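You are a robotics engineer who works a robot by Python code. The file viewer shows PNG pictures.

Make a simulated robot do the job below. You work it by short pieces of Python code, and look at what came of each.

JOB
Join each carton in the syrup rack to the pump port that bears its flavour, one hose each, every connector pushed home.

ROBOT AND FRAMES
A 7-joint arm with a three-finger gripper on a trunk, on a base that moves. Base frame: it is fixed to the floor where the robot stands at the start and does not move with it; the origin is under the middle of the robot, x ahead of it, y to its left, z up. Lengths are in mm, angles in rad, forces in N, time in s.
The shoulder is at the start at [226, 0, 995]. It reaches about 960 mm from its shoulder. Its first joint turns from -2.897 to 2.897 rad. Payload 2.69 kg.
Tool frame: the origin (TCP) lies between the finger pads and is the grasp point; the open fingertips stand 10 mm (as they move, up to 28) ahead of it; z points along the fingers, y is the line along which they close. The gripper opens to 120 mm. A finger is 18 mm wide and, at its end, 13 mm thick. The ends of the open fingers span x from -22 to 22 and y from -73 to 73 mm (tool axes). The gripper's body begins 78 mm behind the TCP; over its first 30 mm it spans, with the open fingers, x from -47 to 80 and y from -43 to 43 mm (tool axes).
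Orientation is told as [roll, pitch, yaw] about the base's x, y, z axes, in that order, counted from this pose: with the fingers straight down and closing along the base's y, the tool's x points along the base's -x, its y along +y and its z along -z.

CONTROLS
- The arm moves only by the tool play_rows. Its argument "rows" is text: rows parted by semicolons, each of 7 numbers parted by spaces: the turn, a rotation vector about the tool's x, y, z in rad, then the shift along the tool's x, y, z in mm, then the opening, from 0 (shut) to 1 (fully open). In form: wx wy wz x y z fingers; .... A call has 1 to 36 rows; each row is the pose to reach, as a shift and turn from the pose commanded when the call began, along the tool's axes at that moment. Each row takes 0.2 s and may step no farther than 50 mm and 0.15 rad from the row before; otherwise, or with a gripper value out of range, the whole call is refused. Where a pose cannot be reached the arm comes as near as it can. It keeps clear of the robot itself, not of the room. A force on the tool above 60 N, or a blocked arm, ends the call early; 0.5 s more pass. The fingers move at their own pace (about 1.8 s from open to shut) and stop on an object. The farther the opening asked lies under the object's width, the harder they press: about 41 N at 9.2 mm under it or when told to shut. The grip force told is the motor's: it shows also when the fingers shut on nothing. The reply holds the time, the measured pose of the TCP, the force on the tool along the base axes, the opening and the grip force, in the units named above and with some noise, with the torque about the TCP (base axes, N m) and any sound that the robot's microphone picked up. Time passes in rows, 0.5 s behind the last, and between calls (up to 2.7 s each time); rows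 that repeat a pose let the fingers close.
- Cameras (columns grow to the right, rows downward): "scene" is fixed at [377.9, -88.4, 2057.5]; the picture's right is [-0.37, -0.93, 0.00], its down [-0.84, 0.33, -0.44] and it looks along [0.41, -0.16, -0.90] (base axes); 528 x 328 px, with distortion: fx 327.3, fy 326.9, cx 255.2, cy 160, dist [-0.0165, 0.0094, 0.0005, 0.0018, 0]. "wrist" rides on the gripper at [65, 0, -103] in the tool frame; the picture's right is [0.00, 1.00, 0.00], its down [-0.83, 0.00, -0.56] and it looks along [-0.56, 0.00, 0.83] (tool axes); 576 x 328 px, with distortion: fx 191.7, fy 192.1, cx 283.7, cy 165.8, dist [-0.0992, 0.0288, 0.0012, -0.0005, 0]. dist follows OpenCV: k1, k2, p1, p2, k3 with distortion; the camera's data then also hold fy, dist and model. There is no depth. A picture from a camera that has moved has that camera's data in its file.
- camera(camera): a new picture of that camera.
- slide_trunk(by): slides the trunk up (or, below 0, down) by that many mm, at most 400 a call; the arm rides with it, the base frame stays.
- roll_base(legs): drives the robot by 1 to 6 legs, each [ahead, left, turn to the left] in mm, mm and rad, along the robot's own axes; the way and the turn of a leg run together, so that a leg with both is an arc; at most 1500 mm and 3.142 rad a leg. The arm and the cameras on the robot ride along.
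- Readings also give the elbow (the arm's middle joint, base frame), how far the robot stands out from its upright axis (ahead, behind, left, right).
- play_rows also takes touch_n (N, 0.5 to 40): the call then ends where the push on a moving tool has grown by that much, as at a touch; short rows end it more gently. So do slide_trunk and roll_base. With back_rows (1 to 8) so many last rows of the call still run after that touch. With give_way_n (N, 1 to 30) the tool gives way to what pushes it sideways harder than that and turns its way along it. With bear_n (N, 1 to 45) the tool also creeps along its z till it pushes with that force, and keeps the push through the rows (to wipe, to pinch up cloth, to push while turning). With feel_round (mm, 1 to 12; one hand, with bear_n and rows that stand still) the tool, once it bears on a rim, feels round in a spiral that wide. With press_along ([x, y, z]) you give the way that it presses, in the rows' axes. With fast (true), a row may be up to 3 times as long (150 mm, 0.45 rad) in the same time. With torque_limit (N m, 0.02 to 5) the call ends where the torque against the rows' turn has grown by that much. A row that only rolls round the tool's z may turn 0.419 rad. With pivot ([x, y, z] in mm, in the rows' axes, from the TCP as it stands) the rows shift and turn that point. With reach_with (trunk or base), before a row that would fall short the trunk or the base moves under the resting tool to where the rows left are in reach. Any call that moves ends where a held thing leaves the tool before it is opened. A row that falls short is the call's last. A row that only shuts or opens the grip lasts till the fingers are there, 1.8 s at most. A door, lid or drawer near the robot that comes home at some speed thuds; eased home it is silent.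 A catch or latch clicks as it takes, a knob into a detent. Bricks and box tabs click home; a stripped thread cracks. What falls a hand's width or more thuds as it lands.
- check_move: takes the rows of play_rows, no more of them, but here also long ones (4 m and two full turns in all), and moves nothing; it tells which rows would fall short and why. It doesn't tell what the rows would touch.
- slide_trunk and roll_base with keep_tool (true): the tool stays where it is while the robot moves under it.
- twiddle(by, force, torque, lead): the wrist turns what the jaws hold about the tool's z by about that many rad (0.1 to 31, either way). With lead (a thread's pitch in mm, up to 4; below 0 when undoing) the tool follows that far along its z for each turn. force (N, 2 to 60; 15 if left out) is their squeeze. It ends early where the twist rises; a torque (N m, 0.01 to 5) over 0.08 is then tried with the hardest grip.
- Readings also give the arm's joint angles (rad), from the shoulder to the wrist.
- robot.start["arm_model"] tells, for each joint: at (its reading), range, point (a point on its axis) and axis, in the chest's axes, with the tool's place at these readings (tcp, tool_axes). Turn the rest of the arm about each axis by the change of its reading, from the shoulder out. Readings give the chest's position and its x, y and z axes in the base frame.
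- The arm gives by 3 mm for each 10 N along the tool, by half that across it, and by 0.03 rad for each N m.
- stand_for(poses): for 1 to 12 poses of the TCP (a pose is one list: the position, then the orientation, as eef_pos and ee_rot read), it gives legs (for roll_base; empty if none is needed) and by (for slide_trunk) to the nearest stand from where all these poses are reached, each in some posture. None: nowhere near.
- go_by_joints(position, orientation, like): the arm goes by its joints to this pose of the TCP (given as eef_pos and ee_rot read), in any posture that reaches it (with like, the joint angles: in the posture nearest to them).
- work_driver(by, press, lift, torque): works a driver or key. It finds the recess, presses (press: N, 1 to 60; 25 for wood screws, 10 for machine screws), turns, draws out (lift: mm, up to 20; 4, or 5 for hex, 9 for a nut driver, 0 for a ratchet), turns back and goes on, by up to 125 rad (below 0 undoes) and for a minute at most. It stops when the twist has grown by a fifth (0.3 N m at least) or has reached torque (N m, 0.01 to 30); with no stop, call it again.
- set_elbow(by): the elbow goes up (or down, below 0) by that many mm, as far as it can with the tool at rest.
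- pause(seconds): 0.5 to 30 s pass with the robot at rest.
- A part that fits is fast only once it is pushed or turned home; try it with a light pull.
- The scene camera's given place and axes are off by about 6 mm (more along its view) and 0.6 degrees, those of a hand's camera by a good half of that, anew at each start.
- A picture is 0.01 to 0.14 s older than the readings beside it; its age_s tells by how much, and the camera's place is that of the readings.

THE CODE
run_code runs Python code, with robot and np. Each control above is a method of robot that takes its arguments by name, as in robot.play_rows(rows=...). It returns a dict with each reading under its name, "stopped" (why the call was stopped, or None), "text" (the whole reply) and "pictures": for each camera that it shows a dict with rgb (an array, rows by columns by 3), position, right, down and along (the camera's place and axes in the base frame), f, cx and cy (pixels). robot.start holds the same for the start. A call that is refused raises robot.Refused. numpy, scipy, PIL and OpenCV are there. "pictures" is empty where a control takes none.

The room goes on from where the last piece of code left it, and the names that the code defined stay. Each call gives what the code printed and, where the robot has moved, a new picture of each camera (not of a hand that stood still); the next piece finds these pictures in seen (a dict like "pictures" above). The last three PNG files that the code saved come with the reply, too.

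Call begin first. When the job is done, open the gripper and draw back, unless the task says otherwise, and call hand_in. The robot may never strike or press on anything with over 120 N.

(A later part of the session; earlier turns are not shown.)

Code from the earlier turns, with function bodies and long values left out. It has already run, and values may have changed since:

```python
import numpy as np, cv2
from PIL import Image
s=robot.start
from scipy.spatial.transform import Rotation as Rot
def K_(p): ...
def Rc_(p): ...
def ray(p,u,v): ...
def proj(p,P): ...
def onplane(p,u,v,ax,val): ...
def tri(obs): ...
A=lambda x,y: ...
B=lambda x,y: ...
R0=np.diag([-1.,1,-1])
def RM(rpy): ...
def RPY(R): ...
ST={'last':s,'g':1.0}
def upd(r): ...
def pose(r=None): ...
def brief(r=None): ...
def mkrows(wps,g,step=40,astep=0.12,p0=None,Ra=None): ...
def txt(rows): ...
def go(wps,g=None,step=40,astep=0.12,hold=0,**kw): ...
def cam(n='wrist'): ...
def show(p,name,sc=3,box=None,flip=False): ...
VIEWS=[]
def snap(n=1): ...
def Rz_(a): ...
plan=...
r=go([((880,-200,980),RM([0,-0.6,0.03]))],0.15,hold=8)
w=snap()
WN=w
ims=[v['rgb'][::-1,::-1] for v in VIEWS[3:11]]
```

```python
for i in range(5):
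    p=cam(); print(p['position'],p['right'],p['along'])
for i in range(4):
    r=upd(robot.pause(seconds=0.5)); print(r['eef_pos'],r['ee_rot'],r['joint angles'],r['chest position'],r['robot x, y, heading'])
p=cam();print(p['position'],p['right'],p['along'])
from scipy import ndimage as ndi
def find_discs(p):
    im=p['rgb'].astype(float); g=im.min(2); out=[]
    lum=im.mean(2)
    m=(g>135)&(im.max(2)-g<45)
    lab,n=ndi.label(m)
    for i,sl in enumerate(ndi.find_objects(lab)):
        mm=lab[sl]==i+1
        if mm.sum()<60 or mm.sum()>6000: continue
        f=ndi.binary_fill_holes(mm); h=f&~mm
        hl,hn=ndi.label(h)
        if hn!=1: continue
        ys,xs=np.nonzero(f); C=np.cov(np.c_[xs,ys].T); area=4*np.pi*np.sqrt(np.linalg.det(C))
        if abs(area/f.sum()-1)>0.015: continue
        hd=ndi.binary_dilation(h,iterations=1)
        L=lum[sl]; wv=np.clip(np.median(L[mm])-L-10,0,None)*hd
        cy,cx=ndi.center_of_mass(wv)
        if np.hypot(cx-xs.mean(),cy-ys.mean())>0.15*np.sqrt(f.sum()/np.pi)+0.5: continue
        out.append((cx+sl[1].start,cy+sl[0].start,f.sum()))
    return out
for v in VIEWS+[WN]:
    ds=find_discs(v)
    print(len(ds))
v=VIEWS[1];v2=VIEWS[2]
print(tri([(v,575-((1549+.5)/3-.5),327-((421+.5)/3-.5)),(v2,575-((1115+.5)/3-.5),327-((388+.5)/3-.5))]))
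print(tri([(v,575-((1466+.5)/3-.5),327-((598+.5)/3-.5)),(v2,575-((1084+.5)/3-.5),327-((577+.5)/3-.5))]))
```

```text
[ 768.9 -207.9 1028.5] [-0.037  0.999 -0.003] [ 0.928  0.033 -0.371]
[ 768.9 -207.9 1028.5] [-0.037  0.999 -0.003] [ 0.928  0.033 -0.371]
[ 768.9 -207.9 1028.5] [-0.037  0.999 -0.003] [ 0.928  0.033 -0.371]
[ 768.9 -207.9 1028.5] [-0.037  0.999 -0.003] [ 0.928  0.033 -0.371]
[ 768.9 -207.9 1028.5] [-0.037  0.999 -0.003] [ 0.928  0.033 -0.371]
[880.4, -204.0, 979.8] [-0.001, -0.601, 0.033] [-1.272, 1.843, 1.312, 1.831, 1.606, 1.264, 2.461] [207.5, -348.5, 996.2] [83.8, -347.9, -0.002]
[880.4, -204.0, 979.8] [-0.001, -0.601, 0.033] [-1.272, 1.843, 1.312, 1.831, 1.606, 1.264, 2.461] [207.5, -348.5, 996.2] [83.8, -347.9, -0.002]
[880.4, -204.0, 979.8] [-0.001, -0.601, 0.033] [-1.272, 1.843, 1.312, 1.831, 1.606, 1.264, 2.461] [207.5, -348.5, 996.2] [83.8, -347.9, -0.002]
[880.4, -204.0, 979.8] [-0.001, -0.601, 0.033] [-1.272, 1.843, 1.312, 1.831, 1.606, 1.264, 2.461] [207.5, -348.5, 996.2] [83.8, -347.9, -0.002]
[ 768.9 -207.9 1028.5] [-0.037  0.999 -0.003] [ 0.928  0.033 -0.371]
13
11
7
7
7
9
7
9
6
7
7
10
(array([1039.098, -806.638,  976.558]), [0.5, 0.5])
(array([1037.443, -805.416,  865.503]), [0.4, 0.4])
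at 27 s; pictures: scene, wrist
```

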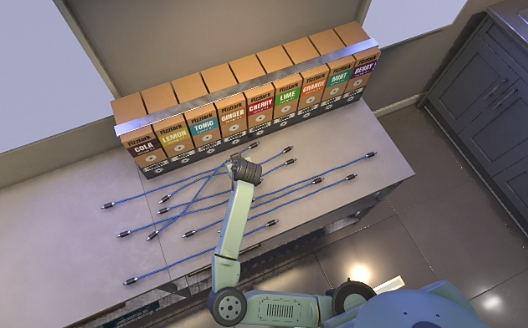

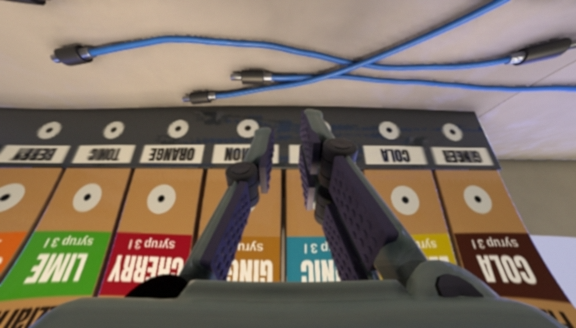

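```python
from scipy.optimize import least_squares
ALL=VIEWS+[WN]
for v in ALL[:6]:
    p,R=v['tool'];print(R.T@(v['position']-p), Rot.from_matrix(R.T@Rc_(v)).as_rotvec())
D0=np.array([[1013+3*i,75-110*i,z] for z in (866,976) for i in range(9)],float)
obs=[]
for k,v in enumerate(ALL):
    pr=proj(v,D0); c=(D0-v['position'])@Rc_(v)
    for u,w_,a in find_discs(v):
        d=np.hypot(*(pr-[u,w_]).T); d[(c[:,2]<=0)|(np.hypot(c[:,0],c[:,1])/c[:,2]>2.2)]=1e9
        j=d.argmin()
        if d[j]<14: obs.append((k,j,u,w_))
print(len(obs),np.bincount([o[1] for o in obs]))
tc0=np.array([65,0,-103.]); 
Rtc0=Rot.from_matrix([v['tool'][1].T@Rc_(v) for v in ALL]).mean().as_matrix()
def mkcam(v,he,dp=np.zeros(6)):
    p,R=v['tool']; p=p+dp[:3]; R=Rot.from_rotvec(dp[3:]).as_matrix()@R
    Rc=R@Rtc0@Rot.from_rotvec(he[3:]).as_matrix()
    q=dict(v); q['position']=p+R@(tc0+he[:3]); q['right'],q['down'],q['along']=Rc.T; return q
def res(x):
    he=x[:6];D=x[6:60].reshape(18,3);dps=x[60:].reshape(-1,6)
    cs=[mkcam(v,he,dps[k]) for k,v in enumerate(ALL)]
    r=[(proj(cs[k],D[j])-[u,w_])/0.2 for k,j,u,w_ in obs]
    return np.r_[np.ravel(r),he[:3]/3,he[3:]/0.006,(dps[:,:3]/0.7).ravel(),(dps[:,3:]/0.002).ravel(),((D-D0)/20).ravel()]
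x0=np.r_[np.zeros(6),D0.ravel(),np.zeros(6*len(ALL))]
sol=least_squares(res,x0,loss='soft_l1',x_scale='jac')
x=sol.x;HE=x[:6];D=x[6:60].reshape(18,3)
print('HE',HE);print(D);print(x[60:].reshape(-1,6))
print('rms px',np.sqrt(np.mean(res(x)[:2*len(obs)]**2))*0.2)
cov=np.linalg.inv(sol.jac.T@sol.jac);print(np.sqrt(np.diag(cov))[:12])
```

```text
[  65.765   -0.229 -101.09 ] [-0.461 -0.459  1.516]
[  63.917   -0.467 -102.626] [-0.467 -0.458  1.517]
[  64.696   -0.015 -103.98 ] [-0.462 -0.458  1.516]
[  63.619    0.944 -104.395] [-0.462 -0.459  1.517]
[  64.373    0.936 -104.631] [-0.46  -0.461  1.517]
[  64.498    0.675 -103.833] [-0.46  -0.46   1.517]
100 [5 6 5 8 9 9 7 6 2 3 5 6 5 6 8 6 3 1]
HE [-5.017 -0.958  4.467 -0.    -0.001 -0.001]
[[1014.927   74.842  866.015]
 [1018.588  -35.17   865.761]
 [1021.815 -145.419  865.801]
 [1025.053 -255.681  865.776]
 [1028.192 -365.772  865.828]
 [1031.489 -475.98   865.828]
 [1034.728 -586.068  865.826]
 [1037.886 -696.165  865.755]
 [1041.233 -806.385  865.803]
 [1014.932   75.041  976.415]
 [1018.467  -35.085  976.248]
 [1021.592 -145.435  976.303]
 [1025.003 -255.684  976.209]
 [1027.928 -365.769  976.18 ]
 [1031.219 -475.87   976.112]
 [1034.588 -586.045  976.083]
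 [1037.69  -696.072  976.03 ]
 [1038.791 -803.676  976.622]]
[[-0.346 -0.154 -0.793  0.002  0.003 -0.001]
 [-0.157 -1.119 -0.197  0.003 -0.     0.002]
 [-0.225 -0.239  0.274 -0.001 -0.     0.001]
 [ 0.196  0.659 -0.169  0.001  0.     0.   ]
 [-0.281 -0.074 -0.632 -0.001  0.001  0.   ]
 [-0.017  0.619  0.403 -0.001 -0.001  0.   ]
 [-0.133  0.069  0.332 -0.001 -0.     0.002]
 [ 0.704 -0.057 -0.012  0.    -0.001 -0.003]
 [ 0.89   0.094  0.051 -0.001  0.    -0.001]
 [-0.113  0.418 -0.026 -0.001 -0.     0.   ]
 [-0.025 -0.181  0.138  0.     0.    -0.001]
 [-0.079 -0.184  0.323  0.001  0.    -0.   ]]
rms px 0.032391811100467946
[0.754 0.739 1.313 0.002 0.001 0.001 1.249 1.056 1.394 1.091 0.845 1.321]
at 27 s; pictures: none, as the robot has not moved
```

```python
def toolfromcam(v):
    Rc=Rc_(v); U,_,Vt=np.linalg.svd(Rc); Rc=U@Vt
    R=Rc@Rtc0.T; return np.array(v['position'])-R@tc0,R
ALL_r=ALL
ALL=[dict(v,tool=toolfromcam(v)) for v in ALL_r]
sol2=least_squares(res,x0,loss='soft_l1',x_scale='jac');x2=sol2.x
print('HE',x2[:6]);print(x2[6:60].reshape(18,3)[[0,8,9]]);print(x2[60:].reshape(-1,6)*[1,1,1,1000,1000,1000]);print(sol.cost,sol2.cost)
AM=s['arm_model']
def fk(q,chest,cax):
    R=np.eye(3);t=np.zeros(3)
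    for i in range(7):
        a=np.array(AM['axis'][i]);a/=np.linalg.norm(a);pt=np.array(AM['point'][i])
        Ri=Rot.from_rotvec(a*(q[i]-AM['at'][i])).as_matrix()
        t=t+R@(pt-Ri@pt);R=R@Ri
    C=np.array(cax).T
    return np.array(chest)+C@(R@np.array(AM['tcp'])+t),C@R@np.array(AM['tool_axes']).T
for v,v2 in zip(ALL_r,ALL):
    r=v['r'];p,R=fk(r['joint angles'],r['chest position'],r['chest axes'])
    print(p-v['tool'][0],p-v2['tool'][0],Rot.from_matrix(R@v['tool'][1].T).as_rotvec()*1000,Rot.from_matrix(R@v2['tool'][1].T).as_rotvec()*1000)
```

```text
HE [-3.517 -1.104  5.176 -0.001 -0.001 -0.002]
[[1014.21    74.307  865.211]
 [1040.501 -806.15   866.262]
 [1013.974   74.556  975.463]]
[[-0.492  0.074  1.217  3.296 -0.013 -1.911]
 [-1.169 -0.674  0.115 -0.038  0.225 -1.216]
 [ 0.169  0.172  0.891 -0.422 -1.873  0.054]
 [ 0.192  0.603 -0.504  0.339  0.286  0.075]
 [ 0.077 -0.32  -0.606 -0.874  0.635  1.106]
 [ 0.329  0.829  0.447  0.219 -1.364  0.817]
 [ 0.338 -0.495 -0.106 -2.816 -0.219 -0.946]
 [-0.355 -0.361 -0.308  0.545 -0.393 -0.155]
 [ 0.4    0.017 -0.287 -1.055  0.566  1.003]
 [-0.601  0.723  0.17  -0.034 -0.049  0.803]
 [ 0.688 -0.68  -1.431  0.463  0.341 -0.486]
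 [-0.141  0.269  0.389  0.389  0.163 -0.484]]
14.407073782985856 17.74433210014832
[-0.325  0.422 -0.265] [-0.708  0.621  1.906] [ 0.259  2.887 -1.44 ] [ 1.242  1.457 -2.05 ]
[ 0.075 -1.255 -0.227] [-1.091 -1.312 -0.676] [ 1.79  -2.276  2.091] [-0.911 -1.075 -1.126]
[-0.557 -0.483  0.481] [-0.171 -0.6   -0.311] [-1.22   1.23   1.198] [-0.755 -0.436 -0.265]
[-0.032  0.583  0.63 ] [ 0.229 -0.328 -1.22 ] [ 0.54  1.86 -0.65] [ 0.729  0.911 -0.612]
[ 0.072  0.357 -0.565] [ 0.515 -0.557 -2.006] [-0.367  2.324 -2.05 ] [ 0.076  0.806 -0.019]
[ 0.172  0.975 -0.019] [ 0.098  0.538 -0.837] [ 0.665  0.703 -1.091] [ 2.32  -0.656  0.17 ]
[-0.669  0.113  1.444] [ 0.408 -1.701  0.284] [1.392 0.288 4.281] [-0.243 -0.325  0.162]
[-0.724  0.136 -0.438] [-1.783  0.18  -1.586] [-0.627 -0.464 -2.788] [-0.437  0.075  0.63 ]
[-0.644  1.27   0.155] [-1.387  0.908 -1.052] [ 0.062 -0.872  0.392] [ 0.487 -0.634  2.458]
[-0.358  0.7    0.026] [-0.937  0.41  -0.165] [-1.176  0.026 -0.159] [ 0.336 -0.15   0.795]
[-0.279 -0.584  0.84 ] [ 0.68  -0.881 -1.136] [ 0.307 -1.567  1.906] [0.219 0.082 1.325]
[-0.105 -0.251 -0.148] [-0.406 -0.009 -0.669] [ 1.07   0.8   -1.489] [ 0.901  0.946 -2.042]
at 27 s; pictures: none, as the robot has not moved
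```

```python
def fuse(r,v=None):
    a=[pose(r),fk(r['joint angles'],r['chest position'],r['chest axes'])]
    if v is not None: a.append(toolfromcam(v))
    return np.mean([q[0] for q in a],0),Rot.from_matrix([q[1] for q in a]).mean().as_matrix()
ALL=[dict(v,tool=fuse(v['r'],v)) for v in ALL_r]
def grid(g):
    a=g[3];e=np.array([np.sin(a),-np.cos(a),0])
    return np.array([g[:3]+e*g[4]*i+np.array([np.cos(a)*g[6]*k,np.sin(a)*g[6]*k,g[5]*k]) for k in (0,1) for i in range(9)])
def res2(x):
    he=x[:6];D=grid(x[6:13]);dps=x[13:].reshape(-1,6)
    cs=[mkcam(v,he,dps[k]) for k,v in enumerate(ALL)]
    r=[(proj(cs[k],D[j])-[u,w_])/0.08 for k,j,u,w_ in obs]
    return np.r_[np.ravel(r),he[:3]/4,he[3:]/0.006,(dps[:,:3]/0.4).ravel(),(dps[:,3:]/0.001).ravel()]
x0=np.r_[np.zeros(6),1015,75,866,0.03,110,110,0,np.zeros(6*len(ALL))]
sol=least_squares(res2,x0,x_scale='jac');x=sol.x
HE=x[:6];G=x[6:13];D=grid(G);print(HE,G);print(x[13:].reshape(-1,6)*[1,1,1,1000,1000,1000])
print('rms',np.sqrt(np.mean(res2(x)[:2*len(obs)]**2))*0.08)
cov=np.linalg.inv(sol.jac.T@sol.jac);print(np.sqrt(np.diag(cov))[:13])
def snap():
    p=dict(robot.camera(camera='wrist')['pictures']['wrist'])
    p['r']={k:v for k,v in ST['last'].items() if k!='pictures'}
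    p['tool']=fuse(p['r'],p); return mkcam(p,HE)
CV=[mkcam(v,HE,x[13:].reshape(-1,6)[k]) for k,v in enumerate(ALL)]
F=lambda v,x,y,sc=3:(v,575-((x+.5)/sc-.5),327-((y+.5)/sc-.5))
# rack foot and connector dims
AY=G[3];NR=np.array([np.cos(AY),np.sin(AY),0])
def onrack(p,u,v,off=0):
    o,d=ray(p,u,v);return o+d*((D[0]-o)@NR+off)/(d@NR)
print('foot',onrack(*F(CV[1],850,660)),onrack(*F(CV[2],900,636)),onrack(*F(CV[11],850,662)))
for a in [(768,936),(798,936),(878,937),(921,937),(838,908),(838,967),(898,925),(898,950),(783,920),(783,953)]:
    print(a,onplane(*F(CV[1],*a),2,829))
```

```text
[-4.391 -0.932  5.277 -0.    -0.    -0.001] [1014.772   74.996  865.292    0.03   110.16   110.303   -0.191]
[[-0.405 -0.168 -0.03   2.471  0.74  -1.231]
 [-0.616 -0.599  0.019  1.15   0.529  0.282]
 [ 0.03   0.022  0.412 -0.521 -1.292  0.479]
 [ 0.323  0.462 -0.397  0.767  0.376  0.421]
 [-0.335 -0.103 -0.374 -0.851  0.984  1.098]
 [ 0.108  0.372  0.554 -0.916 -0.991  1.044]
 [ 0.063 -0.134 -0.196 -1.576 -0.277  0.343]
 [ 0.288 -0.113 -0.036  0.608 -0.321 -1.335]
 [ 0.816 -0.151 -0.061 -1.441  0.255 -0.673]
 [-0.141  0.432  0.134 -0.291 -0.033  0.068]
 [ 0.029 -0.219 -0.525  0.405  0.388 -0.919]
 [-0.162  0.199  0.499  0.04  -0.081  0.008]]
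rms 0.03917647947252398
[0.379 0.355 0.675 0.001 0.001 0.    0.501 0.428 0.648 0.001 0.064 0.07  0.103]
foot [1029.963 -430.474  824.309] [1038.061 -699.937  824.537] [1022.638 -186.75   825.181]
(768, 936) [ 870.749 -413.088  829.   ]
(798, 936) [ 871.343 -423.626  829.   ]
(878, 937) [ 872.307 -451.741  829.   ]
(921, 937) [ 872.83  -466.847  829.   ]
(838, 908) [ 881.872 -436.804  829.   ]
(838, 967) [ 862.057 -438.562  829.   ]
(898, 925) [ 876.685 -458.767  829.   ]
(898, 950) [ 868.261 -458.761  829.   ]
(783, 920) [ 876.536 -417.416  829.   ]
(783, 953) [ 865.5   -419.312  829.   ]
at 27 s; pictures: none, as the robot has not moved
```

```python
def toolcam(v):
    q=dict(v);q['position']=tc0+HE[:3];q['right'],q['down'],q['along']=(Rtc0@Rot.from_rotvec(HE[3:]).as_matrix()).T;return q
TC=toolcam(CV[1])
for a in [(1255,338),(1315,412),(1165,565),(1140,497)]: print('single',onplane(*F(TC,*a),1,-60))
for a in [(425,395),(372,470),(555,612),(582,540),(500,283),(455,345),(595,500),(612,440)]: print('double',onplane(*F(TC,*a),1,60))
for a,xx in [((930,600),9),((915,595),9),((960,595),9),((815,655),22),((765,650),22),((1005,465),9),((705,545),22)]: print('narrow',onplane(*F(TC,*a),0,xx))
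# connector crops
P=np.array([873,-440,834.])
tiles=[]
for k in [1,3,5,7,8]:
    v=CV[k];u,w_=proj(v,P);print(k,u,w_)
    u,w_=int(u),int(w_)
    t=Image.fromarray(v['rgb']).crop((u-40,w_-25,u+40,w_+25)).resize((800,500),Image.BICUBIC);tiles.append(np.array(t))
tiles.append(tiles[0]*0)
Image.fromarray(np.vstack([np.hstack(tiles[i:i+2]) for i in (0,2,4)])).save('a.png')
```

```text
single [ -6.384 -60.    -39.052]
single [ 11.417 -60.    -42.104]
single [ 10.355 -60.      6.5  ]
single [ -7.498 -60.      8.681]
double [ 10.277  60.    -43.52 ]
double [ 23.444  60.    -44.669]
double [22.434 60.     3.425]
double [ 5.988 60.     5.156]
double [-15.121  60.    -42.298]
double [  0.545  60.    -43.46 ]
double [-3.925 60.     5.353]
double [-19.676  60.      4.466]
narrow [  9.    -13.529  27.417]
narrow [ 9.    -9.872 24.488]
narrow [  9.    -20.134  24.465]
narrow [22.    12.433 27.803]
narrow [22.    23.053 24.724]
narrow [  9.    -20.756 -26.12 ]
narrow [ 22.     23.939 -23.982]
1 293.8152541193388 18.874757195906028
3 446.4985025866341 77.75650200074467
5 291.91971673016053 57.18652726407629
7 129.16195075264585 109.91054752411728
8 -355.07939431246774 -174.00825833139555
at 27 s; pictures: a.png
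```

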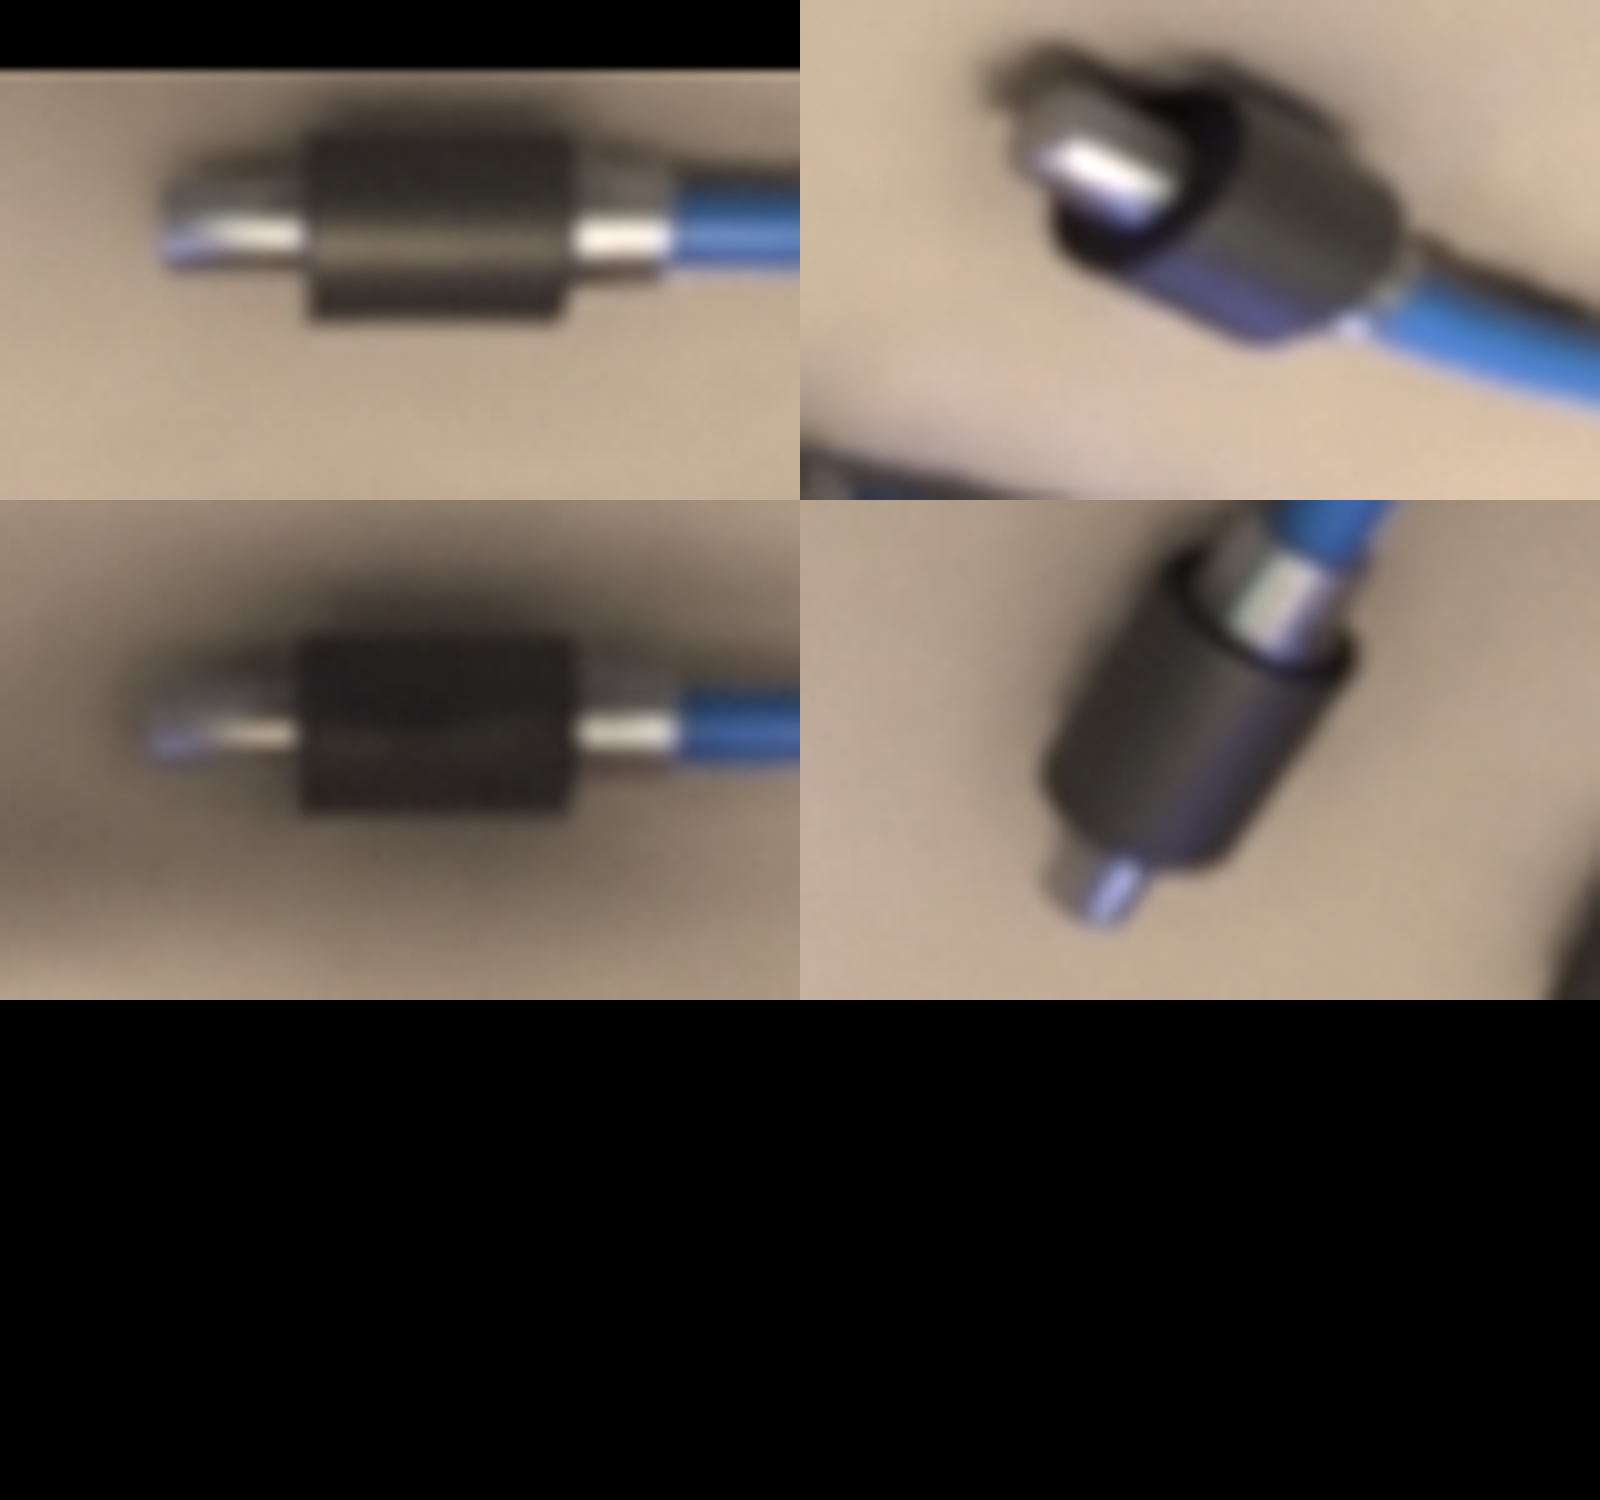

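```python
v1,v5=CV[1],CV[5]
for nm,a,b in [('face',(283.0,14.9),(280.5,53.7)),('rear',(309.7,14.9),(307.8,53.7)),('tip',(268.5,14.9),(265.3,53.7)),('fer',(319.5,14.9),(318.5,53.7))]:
    print(nm,tri([(v1,*a),(v5,*b)]))
r=go([((660,-450,1120),RM([0,-0.25,0.03]))],0.3);brief();q=np.array(r['joint angles']);print(q)
like=q.copy();like[4]-=np.pi;like[5]*=-1;like[6]-=np.pi;print(like)
try:
    r=upd(robot.go_by_joints(position=[660,-450,1120],orientation=[0,-0.25,0.03],like=list(like)));print(r['text'])
except robot.Refused as e: print('refused',e)
```

```text
face (array([ 871.405, -451.493,  830.482]), [0.1, 0.1])
rear (array([ 870.898, -423.554,  828.987]), [0.2, 0.2])
tip (array([ 871.387, -466.689,  831.542]), [0.2, 0.2])
fer (array([ 870.453, -412.897,  828.729]), [0.0, 0.0])
t 29.5 pos [656.0, -448.3, 1119.4] rot [0.009, -0.248, 0.027] F [0.9, 0.6, -0.1] gap 36.2 0.0 stop None {}
[-0.932  2.138  0.873  1.93   1.004  1.847  1.84 ]
[-0.932  2.138  0.873  1.93  -2.138 -1.847 -1.302]
t: 36.1
eef_pos: [660.4, -451.1, 1120.0]
ee_rot: [0.0, -0.25, 0.033]
force: [0.3, 0.0, -0.1]
torque: [-0.05, 0.02, 0.02]
finger_gap: 36.2
grasp_force: 0.2
joint angles: [-0.895, 2.117, 0.869, 1.913, -2.115, -1.873, -1.321]
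elbow: [512.1, -132.4, 1201.1]
trunk travel left (down, up): [-572.0, 41.0]
robot x, y, heading: [83.8, -347.9, -0.002]
stands out: [607.0, 306.0, 306.0, 306.0]
chest position: [208.6, -348.2, 993.9]
chest axes: [[1.0, 0.0, 0.0001], [0.0, 1.0, 0.0], [-0.0001, 0.0, 1.0]]
at 36 s; pictures: scene, wrist
```

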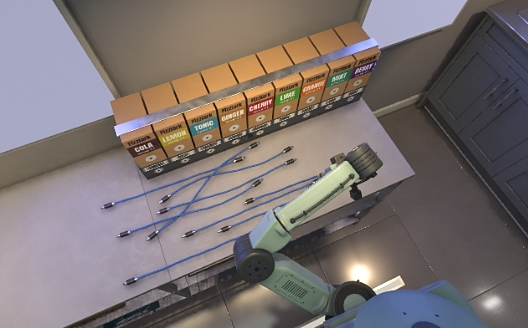

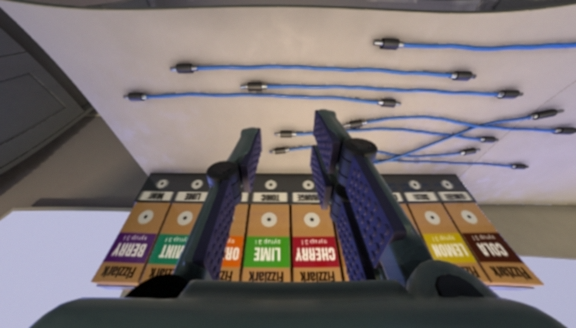

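```python
def pose(r=None):
    if r is not None: return np.array(r['eef_pos'],float),RM(r['ee_rot'])
    return fuse(ST['last'])
def chk(wps):
    return robot.check_move(rows=txt(mkrows(wps,ST['g'],step=150,astep=0.4)))['text']
TH=np.radians(14)
wp=[((784,-740,1000),RM([0,-TH,-np.pi/2]))]
print(chk(wp+[((784,-760,860),None),((784,-760,930),None),((950,-806,900),RM([0,-TH,0.03])),((1010,-806,892),None)]))
r=go(wp,0.35,hold=1);brief();print(r['joint angles'])
wa=snap()
r=go([((784,-760,915),RM([0,-TH,-np.pi/2]))],hold=1);brief();print(r['joint angles'],r['elbow'])
wb=snap()
def crop(v,P,hw=40,hh=30,sc=8,lines=None):
    u,w_=proj(v,P);u,w_=int(u)-hw,int(w_)-hh
    t=np.array(Image.fromarray(v['rgb']).crop((u,w_,u+2*hw,w_+2*hh)).resize((2*hw*sc,2*hh*sc),Image.BICUBIC))
    for L,col in (lines or []):
        q=(np.atleast_2d(proj(v,L))-[u,w_]+.5)*sc-.5
        if len(q)==1: cv2.drawMarker(t,tuple(int(z) for z in q[0]),col,cv2.MARKER_CROSS,9,1)
        else: cv2.polylines(t,[np.int32(q*16)],False,col,1,cv2.LINE_AA,4)
    return t,(u,w_)
P=[784,-768,831]
a,oa=crop(wa,P,40,40,6);b,ob=crop(wb,P,40,40,6);print(oa,ob)
Image.fromarray(np.hstack([a,b])).save('a.png')
```

```text
would fall short: row 12, 13 (row 12: the arm is stretched; short by 28.0 mm and 0.244 rad; no clear posture reaches the last pose from here; it does with the base 200.0 mm ahead and 0.0 to the left; with reach_with the robot looks for a place from which the rows are in reach)
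t 39.5 pos [783.1, -737.5, 1002.7] rot [0.001, -0.242, -1.577] F [-0.2, 0.3, -0.4] gap 42.0 0.2 stop None {}
[-0.028, 1.815, 1.251, 1.241, -1.782, -1.712, 0.279]
t 40.8 pos [783.7, -759.8, 916.1] rot [0.002, -0.245, -1.573] F [-0.3, 0.6, 0.4] gap 42.0 0.1 stop None {}
[-0.026, 1.712, 1.346, 1.318, -1.714, -1.587, 0.246] [662.6, -373.8, 1053.7]
(245, 43) (244, 61)
at 41 s; pictures: scene, wrist, a.png
```

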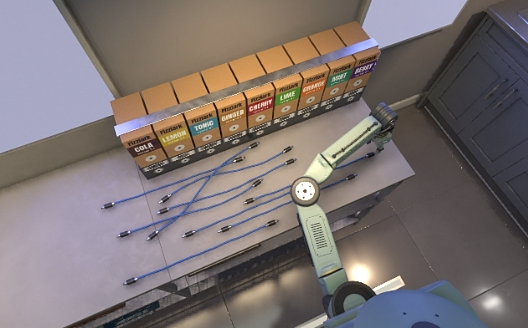

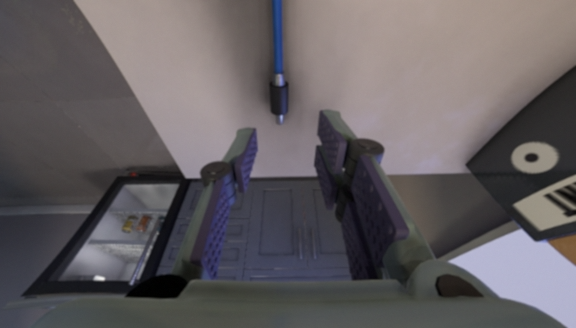

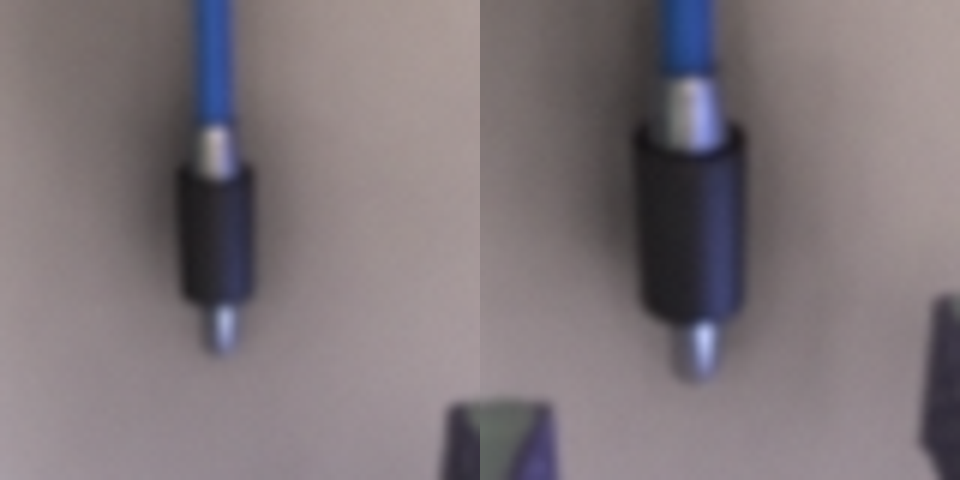

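```python
from scipy.spatial import ConvexHull
def axv(yaw,pit=0): return np.array([np.cos(yaw)*np.cos(pit),np.sin(yaw)*np.cos(pit),np.sin(pit)])
def ring(c,a,s_,r,n=48):
    e1=np.cross(a,[0,0,1.]) if abs(a[2])<0.95 else np.cross(a,[0,1.,0]);e1/=np.linalg.norm(e1);e2=np.cross(e1,a);t=np.linspace(0,2*np.pi,n+1)
    return c+a*s_+r*(np.outer(np.cos(t),e1)+np.outer(np.sin(t),e2))
DIM=dict(L=28.,r=9.,nose=15.,rn=4.2,fer=10.,rf=5.5)
def sil(v,c,a,L,r,n=12):
    """3D outline points of the body cylinder + outward 3D offsets"""
    o=np.array(v['position']);w=o-c;s0=w@a;wp=w-s0*a;dd=np.linalg.norm(wp);e1=wp/dd;e2=np.cross(a,e1)
    al=np.arccos(min(r/dd,0.999));P=[];Q=[]
    for sg in(1,-1):
        nrm=e1*np.cos(al)+sg*e2*np.sin(al)
        for t in np.linspace(-0.42,0.42,n): P.append(c+a*L*t+r*nrm);Q.append(a)
    for e in(1,-1):
        vis=e*s0>L/2
        ts=np.linspace(al+0.15,2*np.pi-al-0.15,n) if vis else np.linspace(-al+0.15,al-0.15,n)
        for t in ts: P.append(c+a*L/2*e+r*(e1*np.cos(t)+e2*np.sin(t)));Q.append(-e1*np.sin(t)+e2*np.cos(t))
    return np.array(P),np.array(Q)
def occl(v,P,c,a,L):
    o=np.array(v['position']);m=np.zeros(len(P),bool)
    for i,p in enumerate(P):
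        t=np.linspace(0.02,40,60)[:,None];d=(o-p)/np.linalg.norm(o-p);X=p+t*d-c;s_=X@a;rr=np.linalg.norm(X-np.outer(s_,a),axis=1)
        m[i]=np.any((s_<-L/2)&(rr<6.5))|np.any((s_>L/2)&(s_<L/2+16)&(rr<5))
    return m
def edges(v,c,a,L,r,rng):
    P,Q=sil(v,c,a,L,r);uv=proj(v,P);tn=proj(v,P+Q*0.1)-uv;n=np.c_[tn[:,1],-tn[:,0]];n/=np.linalg.norm(n,axis=1)[:,None]+1e-12
    n*=np.sign(np.sum(n*(uv-proj(v,c)),1))[:,None]
    lum=v['rgb'][...,:2].astype(float).mean(2);ts=np.arange(-rng-1,rng+1.01,0.25)
    S=uv[:,None]+ts[None,:,None]*n[:,None];I=ndi.map_coordinates(lum,[S[...,1],S[...,0]],order=3,mode='nearest')
    g=(np.sqrt(np.abs(I[:,4:]))-np.sqrt(np.abs(I[:,:-4])));tg=ts[2:-2];g=g*np.exp(-(tg/(2.0*rng))**2)
    k=np.clip(g.argmax(1),1,len(tg)-2);i=np.arange(len(P));y0,y1,y2=g[i,k-1],g[i,k],g[i,k+1]
    off=tg[k]+0.25*np.clip(0.5*(y0-y2)/(y0-2*y1+y2-1e-9),-1,1)
    ok=(y1>0.35)&~occl(v,P,c,a,L)&(uv[:,0]>2)&(uv[:,0]<573)&(uv[:,1]>2)&(uv[:,1]<325)
    return uv+off[:,None]*n,n,ok
def fitconn(vs,c,yaw,pit=0,free=(0,1,3),L=None,r=None,rngs=(5,4,3,2,1.5,1.5)):
    x=np.r_[c,yaw,pit,L or DIM['L'],r or DIM['r']].astype(float);free=list(free)
    for rng in rngs:
        E=[edges(v,x[:3],axv(x[3],x[4]),x[5],x[6],rng) for v in vs]
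        def f(z):
            y=x.copy();y[free]=z;o=[]
            for v,(e,n,ok) in zip(vs,E):
                o.append(np.sum((proj(v,sil(v,y[:3],axv(y[3],y[4]),y[5],y[6])[0])-e)*n,1)[ok])
            return np.concatenate(o)
        so=least_squares(f,x[free],loss='soft_l1',f_scale=0.3,x_scale=np.array([1,1,1,.05,.05,1,1])[free]);x[free]=so.x
    rr=f(so.x);return x,float(np.median(np.abs(rr))),len(rr)
def connlines(c,a,col=(0,255,0)):
    L=DIM['L'];return [(ring(c,a,L/2,DIM['r']),col),(ring(c,a,-L/2,DIM['r']),col),(ring(c,a,-L/2-DIM['fer'],DIM['rf']),(255,255,0)),(np.array([c+a*(L/2+DIM['nose'])]),(255,0,0)),(ring(c,a,L/2+DIM['nose']-DIM['rn'],DIM['rn']),(255,0,0))]
x1=fitconn([CV[k] for k in (1,3,5,7)],[871,-437.5,830],-1.55,free=(0,1,2,3,4,5,6));print(x1)
c0=onplane(wb,244+(692-480)/6,61+225/6,2,x1[0][2]);print(c0)
x2=fitconn([wa,wb],c0,-1.57,free=(0,1,2,3,5,6));print(x2)
T=[crop(CV[k],x1[0][:3],30,30,6,connlines(x1[0][:3],axv(*x1[0][3:5])))[0] for k in (1,3,7)]+[crop(wb,x2[0][:3],30,30,6,connlines(x2[0][:3],axv(*x2[0][3:5])))[0]]
Image.fromarray(np.hstack(T)).save('a.png')
```

```text
(array([ 871.696, -437.936,  829.479,   -1.532,    0.013,   27.22 ,    8.341]), 0.13001433004184318, 170)
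[ 779.314 -765.466  829.479]
(array([ 778.326, -770.74 ,  817.736,   -1.555,    0.   ,   28.416,    8.92 ]), 0.15602882488497022, 84)
at 41 s; pictures: a.png
```

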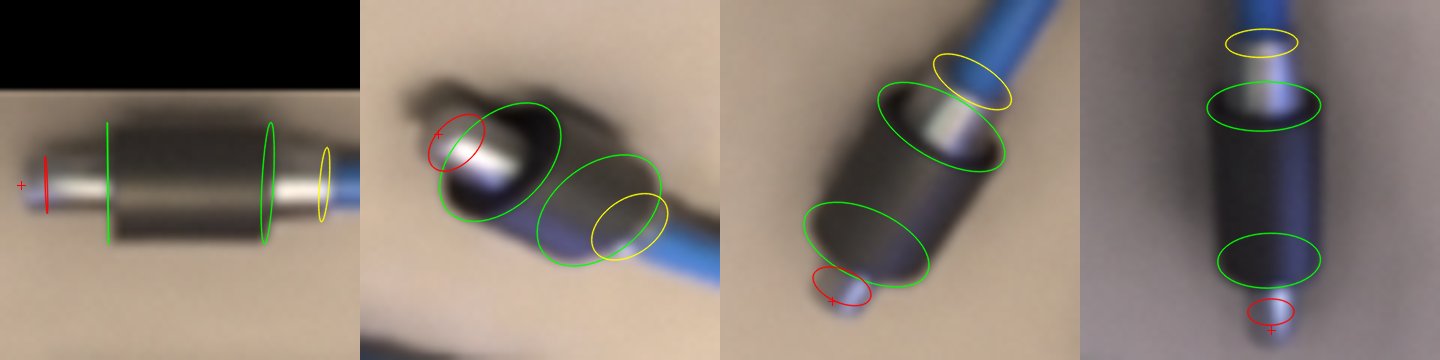

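```python
DIM.update(L=27.5,r=8.4,nose=15)
r=go([((850,-740,930),RM([0,-TH,-np.pi/2]))],0.145);brief()
r=upd(robot.roll_base(legs=[[130,-70,0]],keep_tool=True));brief();print(r['robot x, y, heading'],r['joint angles'])
r=go([((850,-740,862),RM([0,-TH,-np.pi/2]))],hold=2);brief()
p,R=pose()
r=go([(p+[0,0,-16],None)],step=0.8,touch_n=2);print(r['text']);print(pose()[0])
r=upd(robot.pause(seconds=0.6));brief()
r=go([(pose()[0]+[0,0,20],None)]);brief()
```

```text
t 41.7 pos [851.2, -742.3, 930.4] rot [-0.005, -0.246, -1.563] F [0.6, 0.5, -0.3] gap 16.6 0.1 stop None {}
t 45.4 pos [847.1, -745.0, 930.4] rot [0.0, -0.245, -1.569] F [0.1, -1.0, 0.3] gap 16.6 0.0 stop None {}
[210.1, -421.2, -0.008] [-0.302, 1.707, 1.26, 1.737, -1.785, -1.606, 0.079]
t 46.3 pos [850.6, -739.4, 863.7] rot [-0.002, -0.246, -1.569] F [0.0, -0.9, 0.7] gap 16.6 0.1 stop None {}
t: 49.7
eef_pos: [851.1, -739.4, 851.3]
ee_rot: [0.0, -0.245, -1.569]
force: [0.9, 0.3, 0.1]
torque: [-0.02, -0.02, 0.0]
finger_gap: 16.6
grasp_force: 0.1
joint angles: [-0.34, 1.597, 1.365, 1.815, -1.669, -1.52, 0.077]
elbow: [791.2, -334.3, 1010.8]
joints allow a turn about the tool's z of: [2.793, -3.142]
trunk travel left (down, up): [-569.0, 44.0]
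robot x, y, heading: [210.2, -421.2, -0.008]
stands out: [683.0, 306.0, 306.0, 346.0]
chest position: [336.1, -418.3, 992.8]
chest axes: [[1.0, -0.0049, 0.0], [0.0049, 1.0, 0.0], [0.0, 0.0, 1.0]]
stopped in row 15: the force on the tool changed by as much as was asked; the commanded pose now lies on the row's line, as far along as the tool got
[ 850.581 -739.206  852.057]
t 50.3 pos [851.2, -739.4, 851.3] rot [-0.002, -0.245, -1.569] F [-0.2, 0.6, 0.2] gap 16.6 0.1 stop None {}
t 51.0 pos [850.1, -741.0, 874.1] rot [-0.002, -0.245, -1.569] F [0.4, -1.1, 0.0] gap 16.6 0.0 stop None {}
at 51 s; pictures: scene, wrist
```

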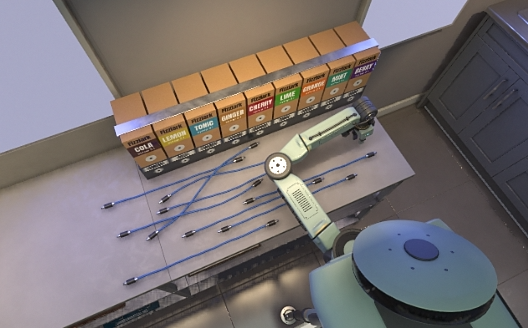

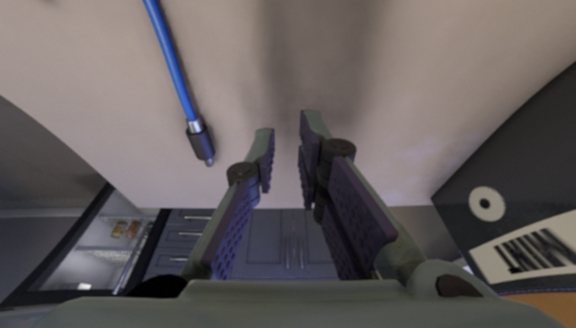

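```python
r=upd(robot.slide_trunk(by=40,keep_tool=True));brief();print(r['elbow'])
r=upd(robot.set_elbow(by=80));brief();print(r['elbow'],r['joint angles'])
r=go([((850,-740,857),RM([0,-TH,-np.pi/2]))],hold=2);brief()
p,R=pose()
r=go([(p+[0,0,-10],None)],step=0.6,touch_n=6);brief();print(pose()[0])
r=upd(robot.pause(seconds=0.6));brief()
wt=snap()
r=go([(pose()[0]+[0,0,30],None)]);brief()
wu=snap()
x2=fitconn([wa,wb,wt,wu],[779.5,-765,829.5],-1.555,free=(0,1,2,3));print(x2)
```

```text
t 52.3 pos [850.0, -741.2, 873.9] rot [-0.002, -0.245, -1.569] F [1.2, 0.7, 0.0] gap 16.6 0.0 stop None {}
[790.3, -335.3, 1035.8]
t 53.3 pos [850.0, -741.2, 874.3] rot [0.0, -0.243, -1.569] F [0.7, -0.2, 0.4] gap 16.6 0.1 stop None {}
[773.8, -333.6, 1120.1] [-0.361, 1.817, 1.583, 1.824, -1.836, -1.257, 0.117]
t 54.0 pos [849.4, -740.6, 856.3] rot [0.0, -0.245, -1.569] F [-0.1, 0.9, 0.1] gap 16.6 0.1 stop None {}
t 57.2 pos [849.7, -738.5, 852.3] rot [0.0, -0.245, -1.569] F [0.6, 0.1, 0.3] gap 16.6 0.1 stop stopped in row 13: the force on the tool changed by as much as was asked; the commanded pose now lies on the row's line, as far along as the tool got {}
[ 850.29  -739.3    852.099]
t 57.8 pos [849.7, -738.5, 852.3] rot [0.0, -0.245, -1.569] F [0.5, 0.2, -0.3] gap 16.6 0.1 stop None {}
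t 58.4 pos [849.6, -740.6, 881.0] rot [0.0, -0.246, -1.569] F [-0.2, -0.2, -0.1] gap 16.6 0.1 stop None {}
(array([ 778.683, -765.449,  828.796,   -1.563,    0.   ,   27.5  ,    8.4  ]), 0.3028137930890298, 167)
at 58 s; pictures: scene, wrist
```

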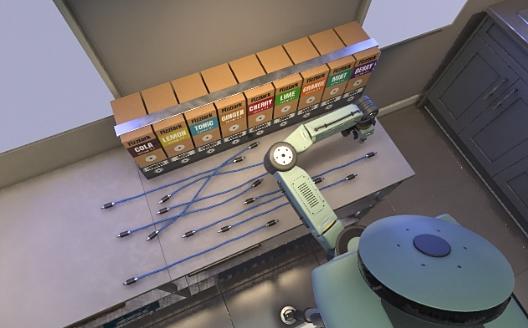

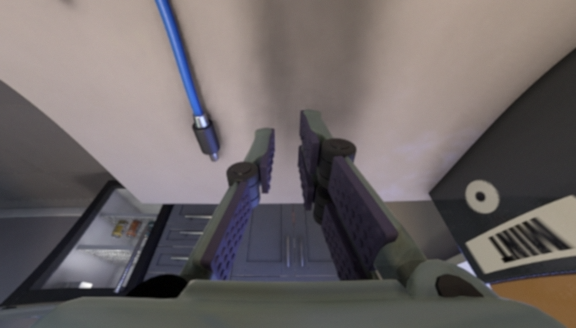

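```python
ZC=829.0
def Rx_(a): return Rot.from_rotvec([a,0,0]).as_matrix()
def Ry_(a): return Rot.from_rotvec([0,a,0]).as_matrix()
PHI=np.radians(5)
def graspR(yaw,th=None,phi=None): return Rz_(yaw)@Rx_(PHI if phi is None else phi)@Ry_(-(TH if th is None else th))@R0
def graspP(c,yaw,fc=14.2,h=22.3,phi=None): return np.array(c)+Rz_(yaw)@Rx_(PHI if phi is None else phi)@np.array([-fc,0,h])
def rel(dw,g=None,n=None,hold=0,dR=None,**kw):
    """shift by dw (base axes) from the commanded pose"""
    p,R=pose(); g=ST['g'] if g is None else g; ST['g']=g; dw=np.array(dw,float)
    n=n or max(1,int(np.ceil(np.linalg.norm(dw)/30)))
    rv=np.zeros(3) if dR is None else Rot.from_matrix(R.T@dR@R).as_rotvec()
    rows=[np.r_[rv*i/n,R.T@dw*i/n,g] for i in range(1,n+1)];rows+=[rows[-1]]*hold
    return upd(robot.play_rows(rows=txt(rows),**kw))
def hover(c,yaw,dz=40,g=0.25):
    R=graspR(yaw);go([(graspP(c,yaw)+[0,0,dz],R)],g,hold=1);v=snap()
    x,e,n=fitconn([v],[c[0],c[1],ZC],yaw);print('fit',x[:4],e,n);return v,x[:3],x[3]
v,c,yaw=hover(x2[0][:3],x2[0][3])
t1=crop(v,c,40,40,6,connlines(c,axv(yaw)))[0]
go([(graspP(c,yaw)+[0,0,8],graspR(yaw))],hold=1);v=snap();brief()
x,e,n=fitconn([v],c,yaw);print(x,e,n);c,yaw=x[:3],x[3]
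t2=crop(v,c,40,40,6,connlines(c,axv(yaw)))[0]
print('err',graspP(c,yaw)-v['tool'][0])
Image.fromarray(np.hstack([t1,t2])).save('a.png')
```

```text
fit [ 779.257 -765.107  829.      -1.557] 0.09710745167603689 42
t 60.1 pos [775.3, -748.9, 861.7] rot [0.091, -0.246, -1.581] F [0.0, 0.8, -0.1] gap 30.3 0.0 stop None {}
[ 779.528 -765.967  829.      -1.56     0.      27.5      8.4  ] 0.13413099366840053 42
err [ 2.064 -2.917 -9.159]
at 60 s; pictures: scene, wrist, a.png
```

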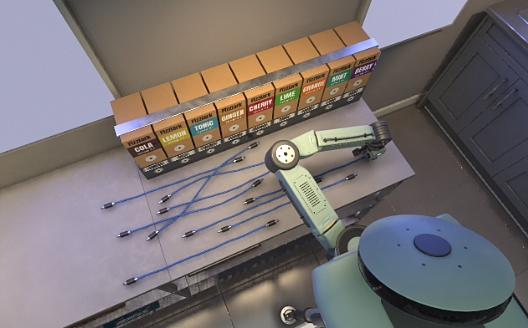

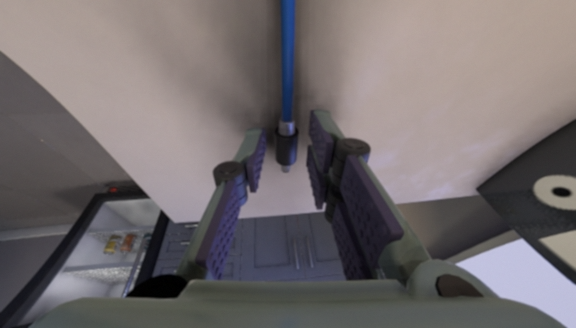

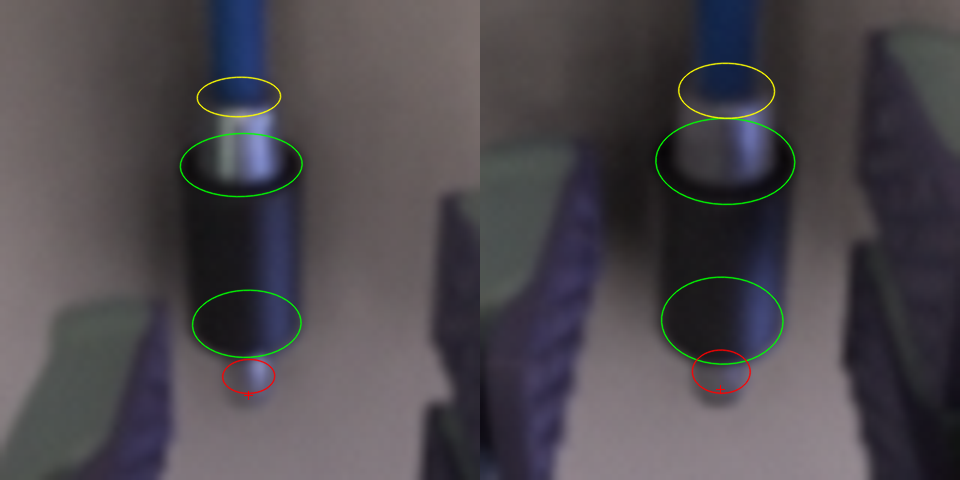

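```python
def centre(c,yaw,dz=5,tol=0.6,fc=14.2):
    for i in range(4):
        v=snap();x,e,n=fitconn([v],c,yaw,rngs=(4,3,2,1.5));c,yaw=x[:3],x[3]
        err=graspP(c,yaw,fc)+[0,0,dz]-v['tool'][0];dR=graspR(yaw)@v['tool'][1].T;da=np.linalg.norm(Rot.from_matrix(dR).as_rotvec())
        print(' centre',err,round(da,3),round(e,2),n)
        if np.linalg.norm(err[:2])<tol and da<0.02: break
        rel(err,dR=dR,hold=1)
    return v,c,yaw
v,c,yaw=centre(c,yaw)
r=rel([0,0,-9],n=12,touch_n=4);brief()
v0=snap();x,e,n=fitconn([v0],c,yaw,rngs=(3,2,1.5));p,R=v0['tool'];print('in tool',R.T@(x[:3]-p),R.T@axv(x[3]),'h',p[2]-ZC)
r=rel([0,0,0],g=0,hold=3);brief()
v1=snap()
r=rel([0,0,30],n=4,hold=1);brief()
v2=snap()
def hcrop(v,sc=5,box=(248,105,328,195)):
    im=Image.fromarray(v['rgb']).crop(box);a=np.array(im.resize((im.width*sc,im.height*sc),Image.BICUBIC)).astype(float)
    return np.uint8(255*(a/255)**0.7)
Image.fromarray(np.hstack([hcrop(q) for q in (v0,v1,v2)])).save('a.png')
```

```text
centre [ 2.037 -2.846 -4.159] 0.004 0.17 42
 centre [-0.307  1.446  0.582] 0.007 0.1 40
 centre [-0.011  0.825  0.742] 0.009 0.12 41
 centre [-0.087 -0.612 -0.777] 0.005 0.1 41
t 65.1 pos [776.9, -751.8, 850.7] rot [0.093, -0.238, -1.574] F [0.1, 0.3, -0.4] gap 30.3 0.0 stop stopped in row 10: the force on the tool changed by as much as was asked; the commanded pose now lies on the row's line, as far along as the tool got {}
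in tool [-7.512  0.664 25.129] [-0.972 -0.009  0.236] h 22.486804290347777
t 66.6 pos [776.9, -751.8, 850.6] rot [0.093, -0.238, -1.574] F [0.7, 0.5, -0.6] gap 18.2 40.4 stop None {}
t 67.8 pos [776.2, -750.8, 881.6] rot [0.093, -0.24, -1.574] F [-0.1, 0.0, -0.8] gap 18.2 40.9 stop None {}
at 68 s; pictures: scene, wrist, a.png
```

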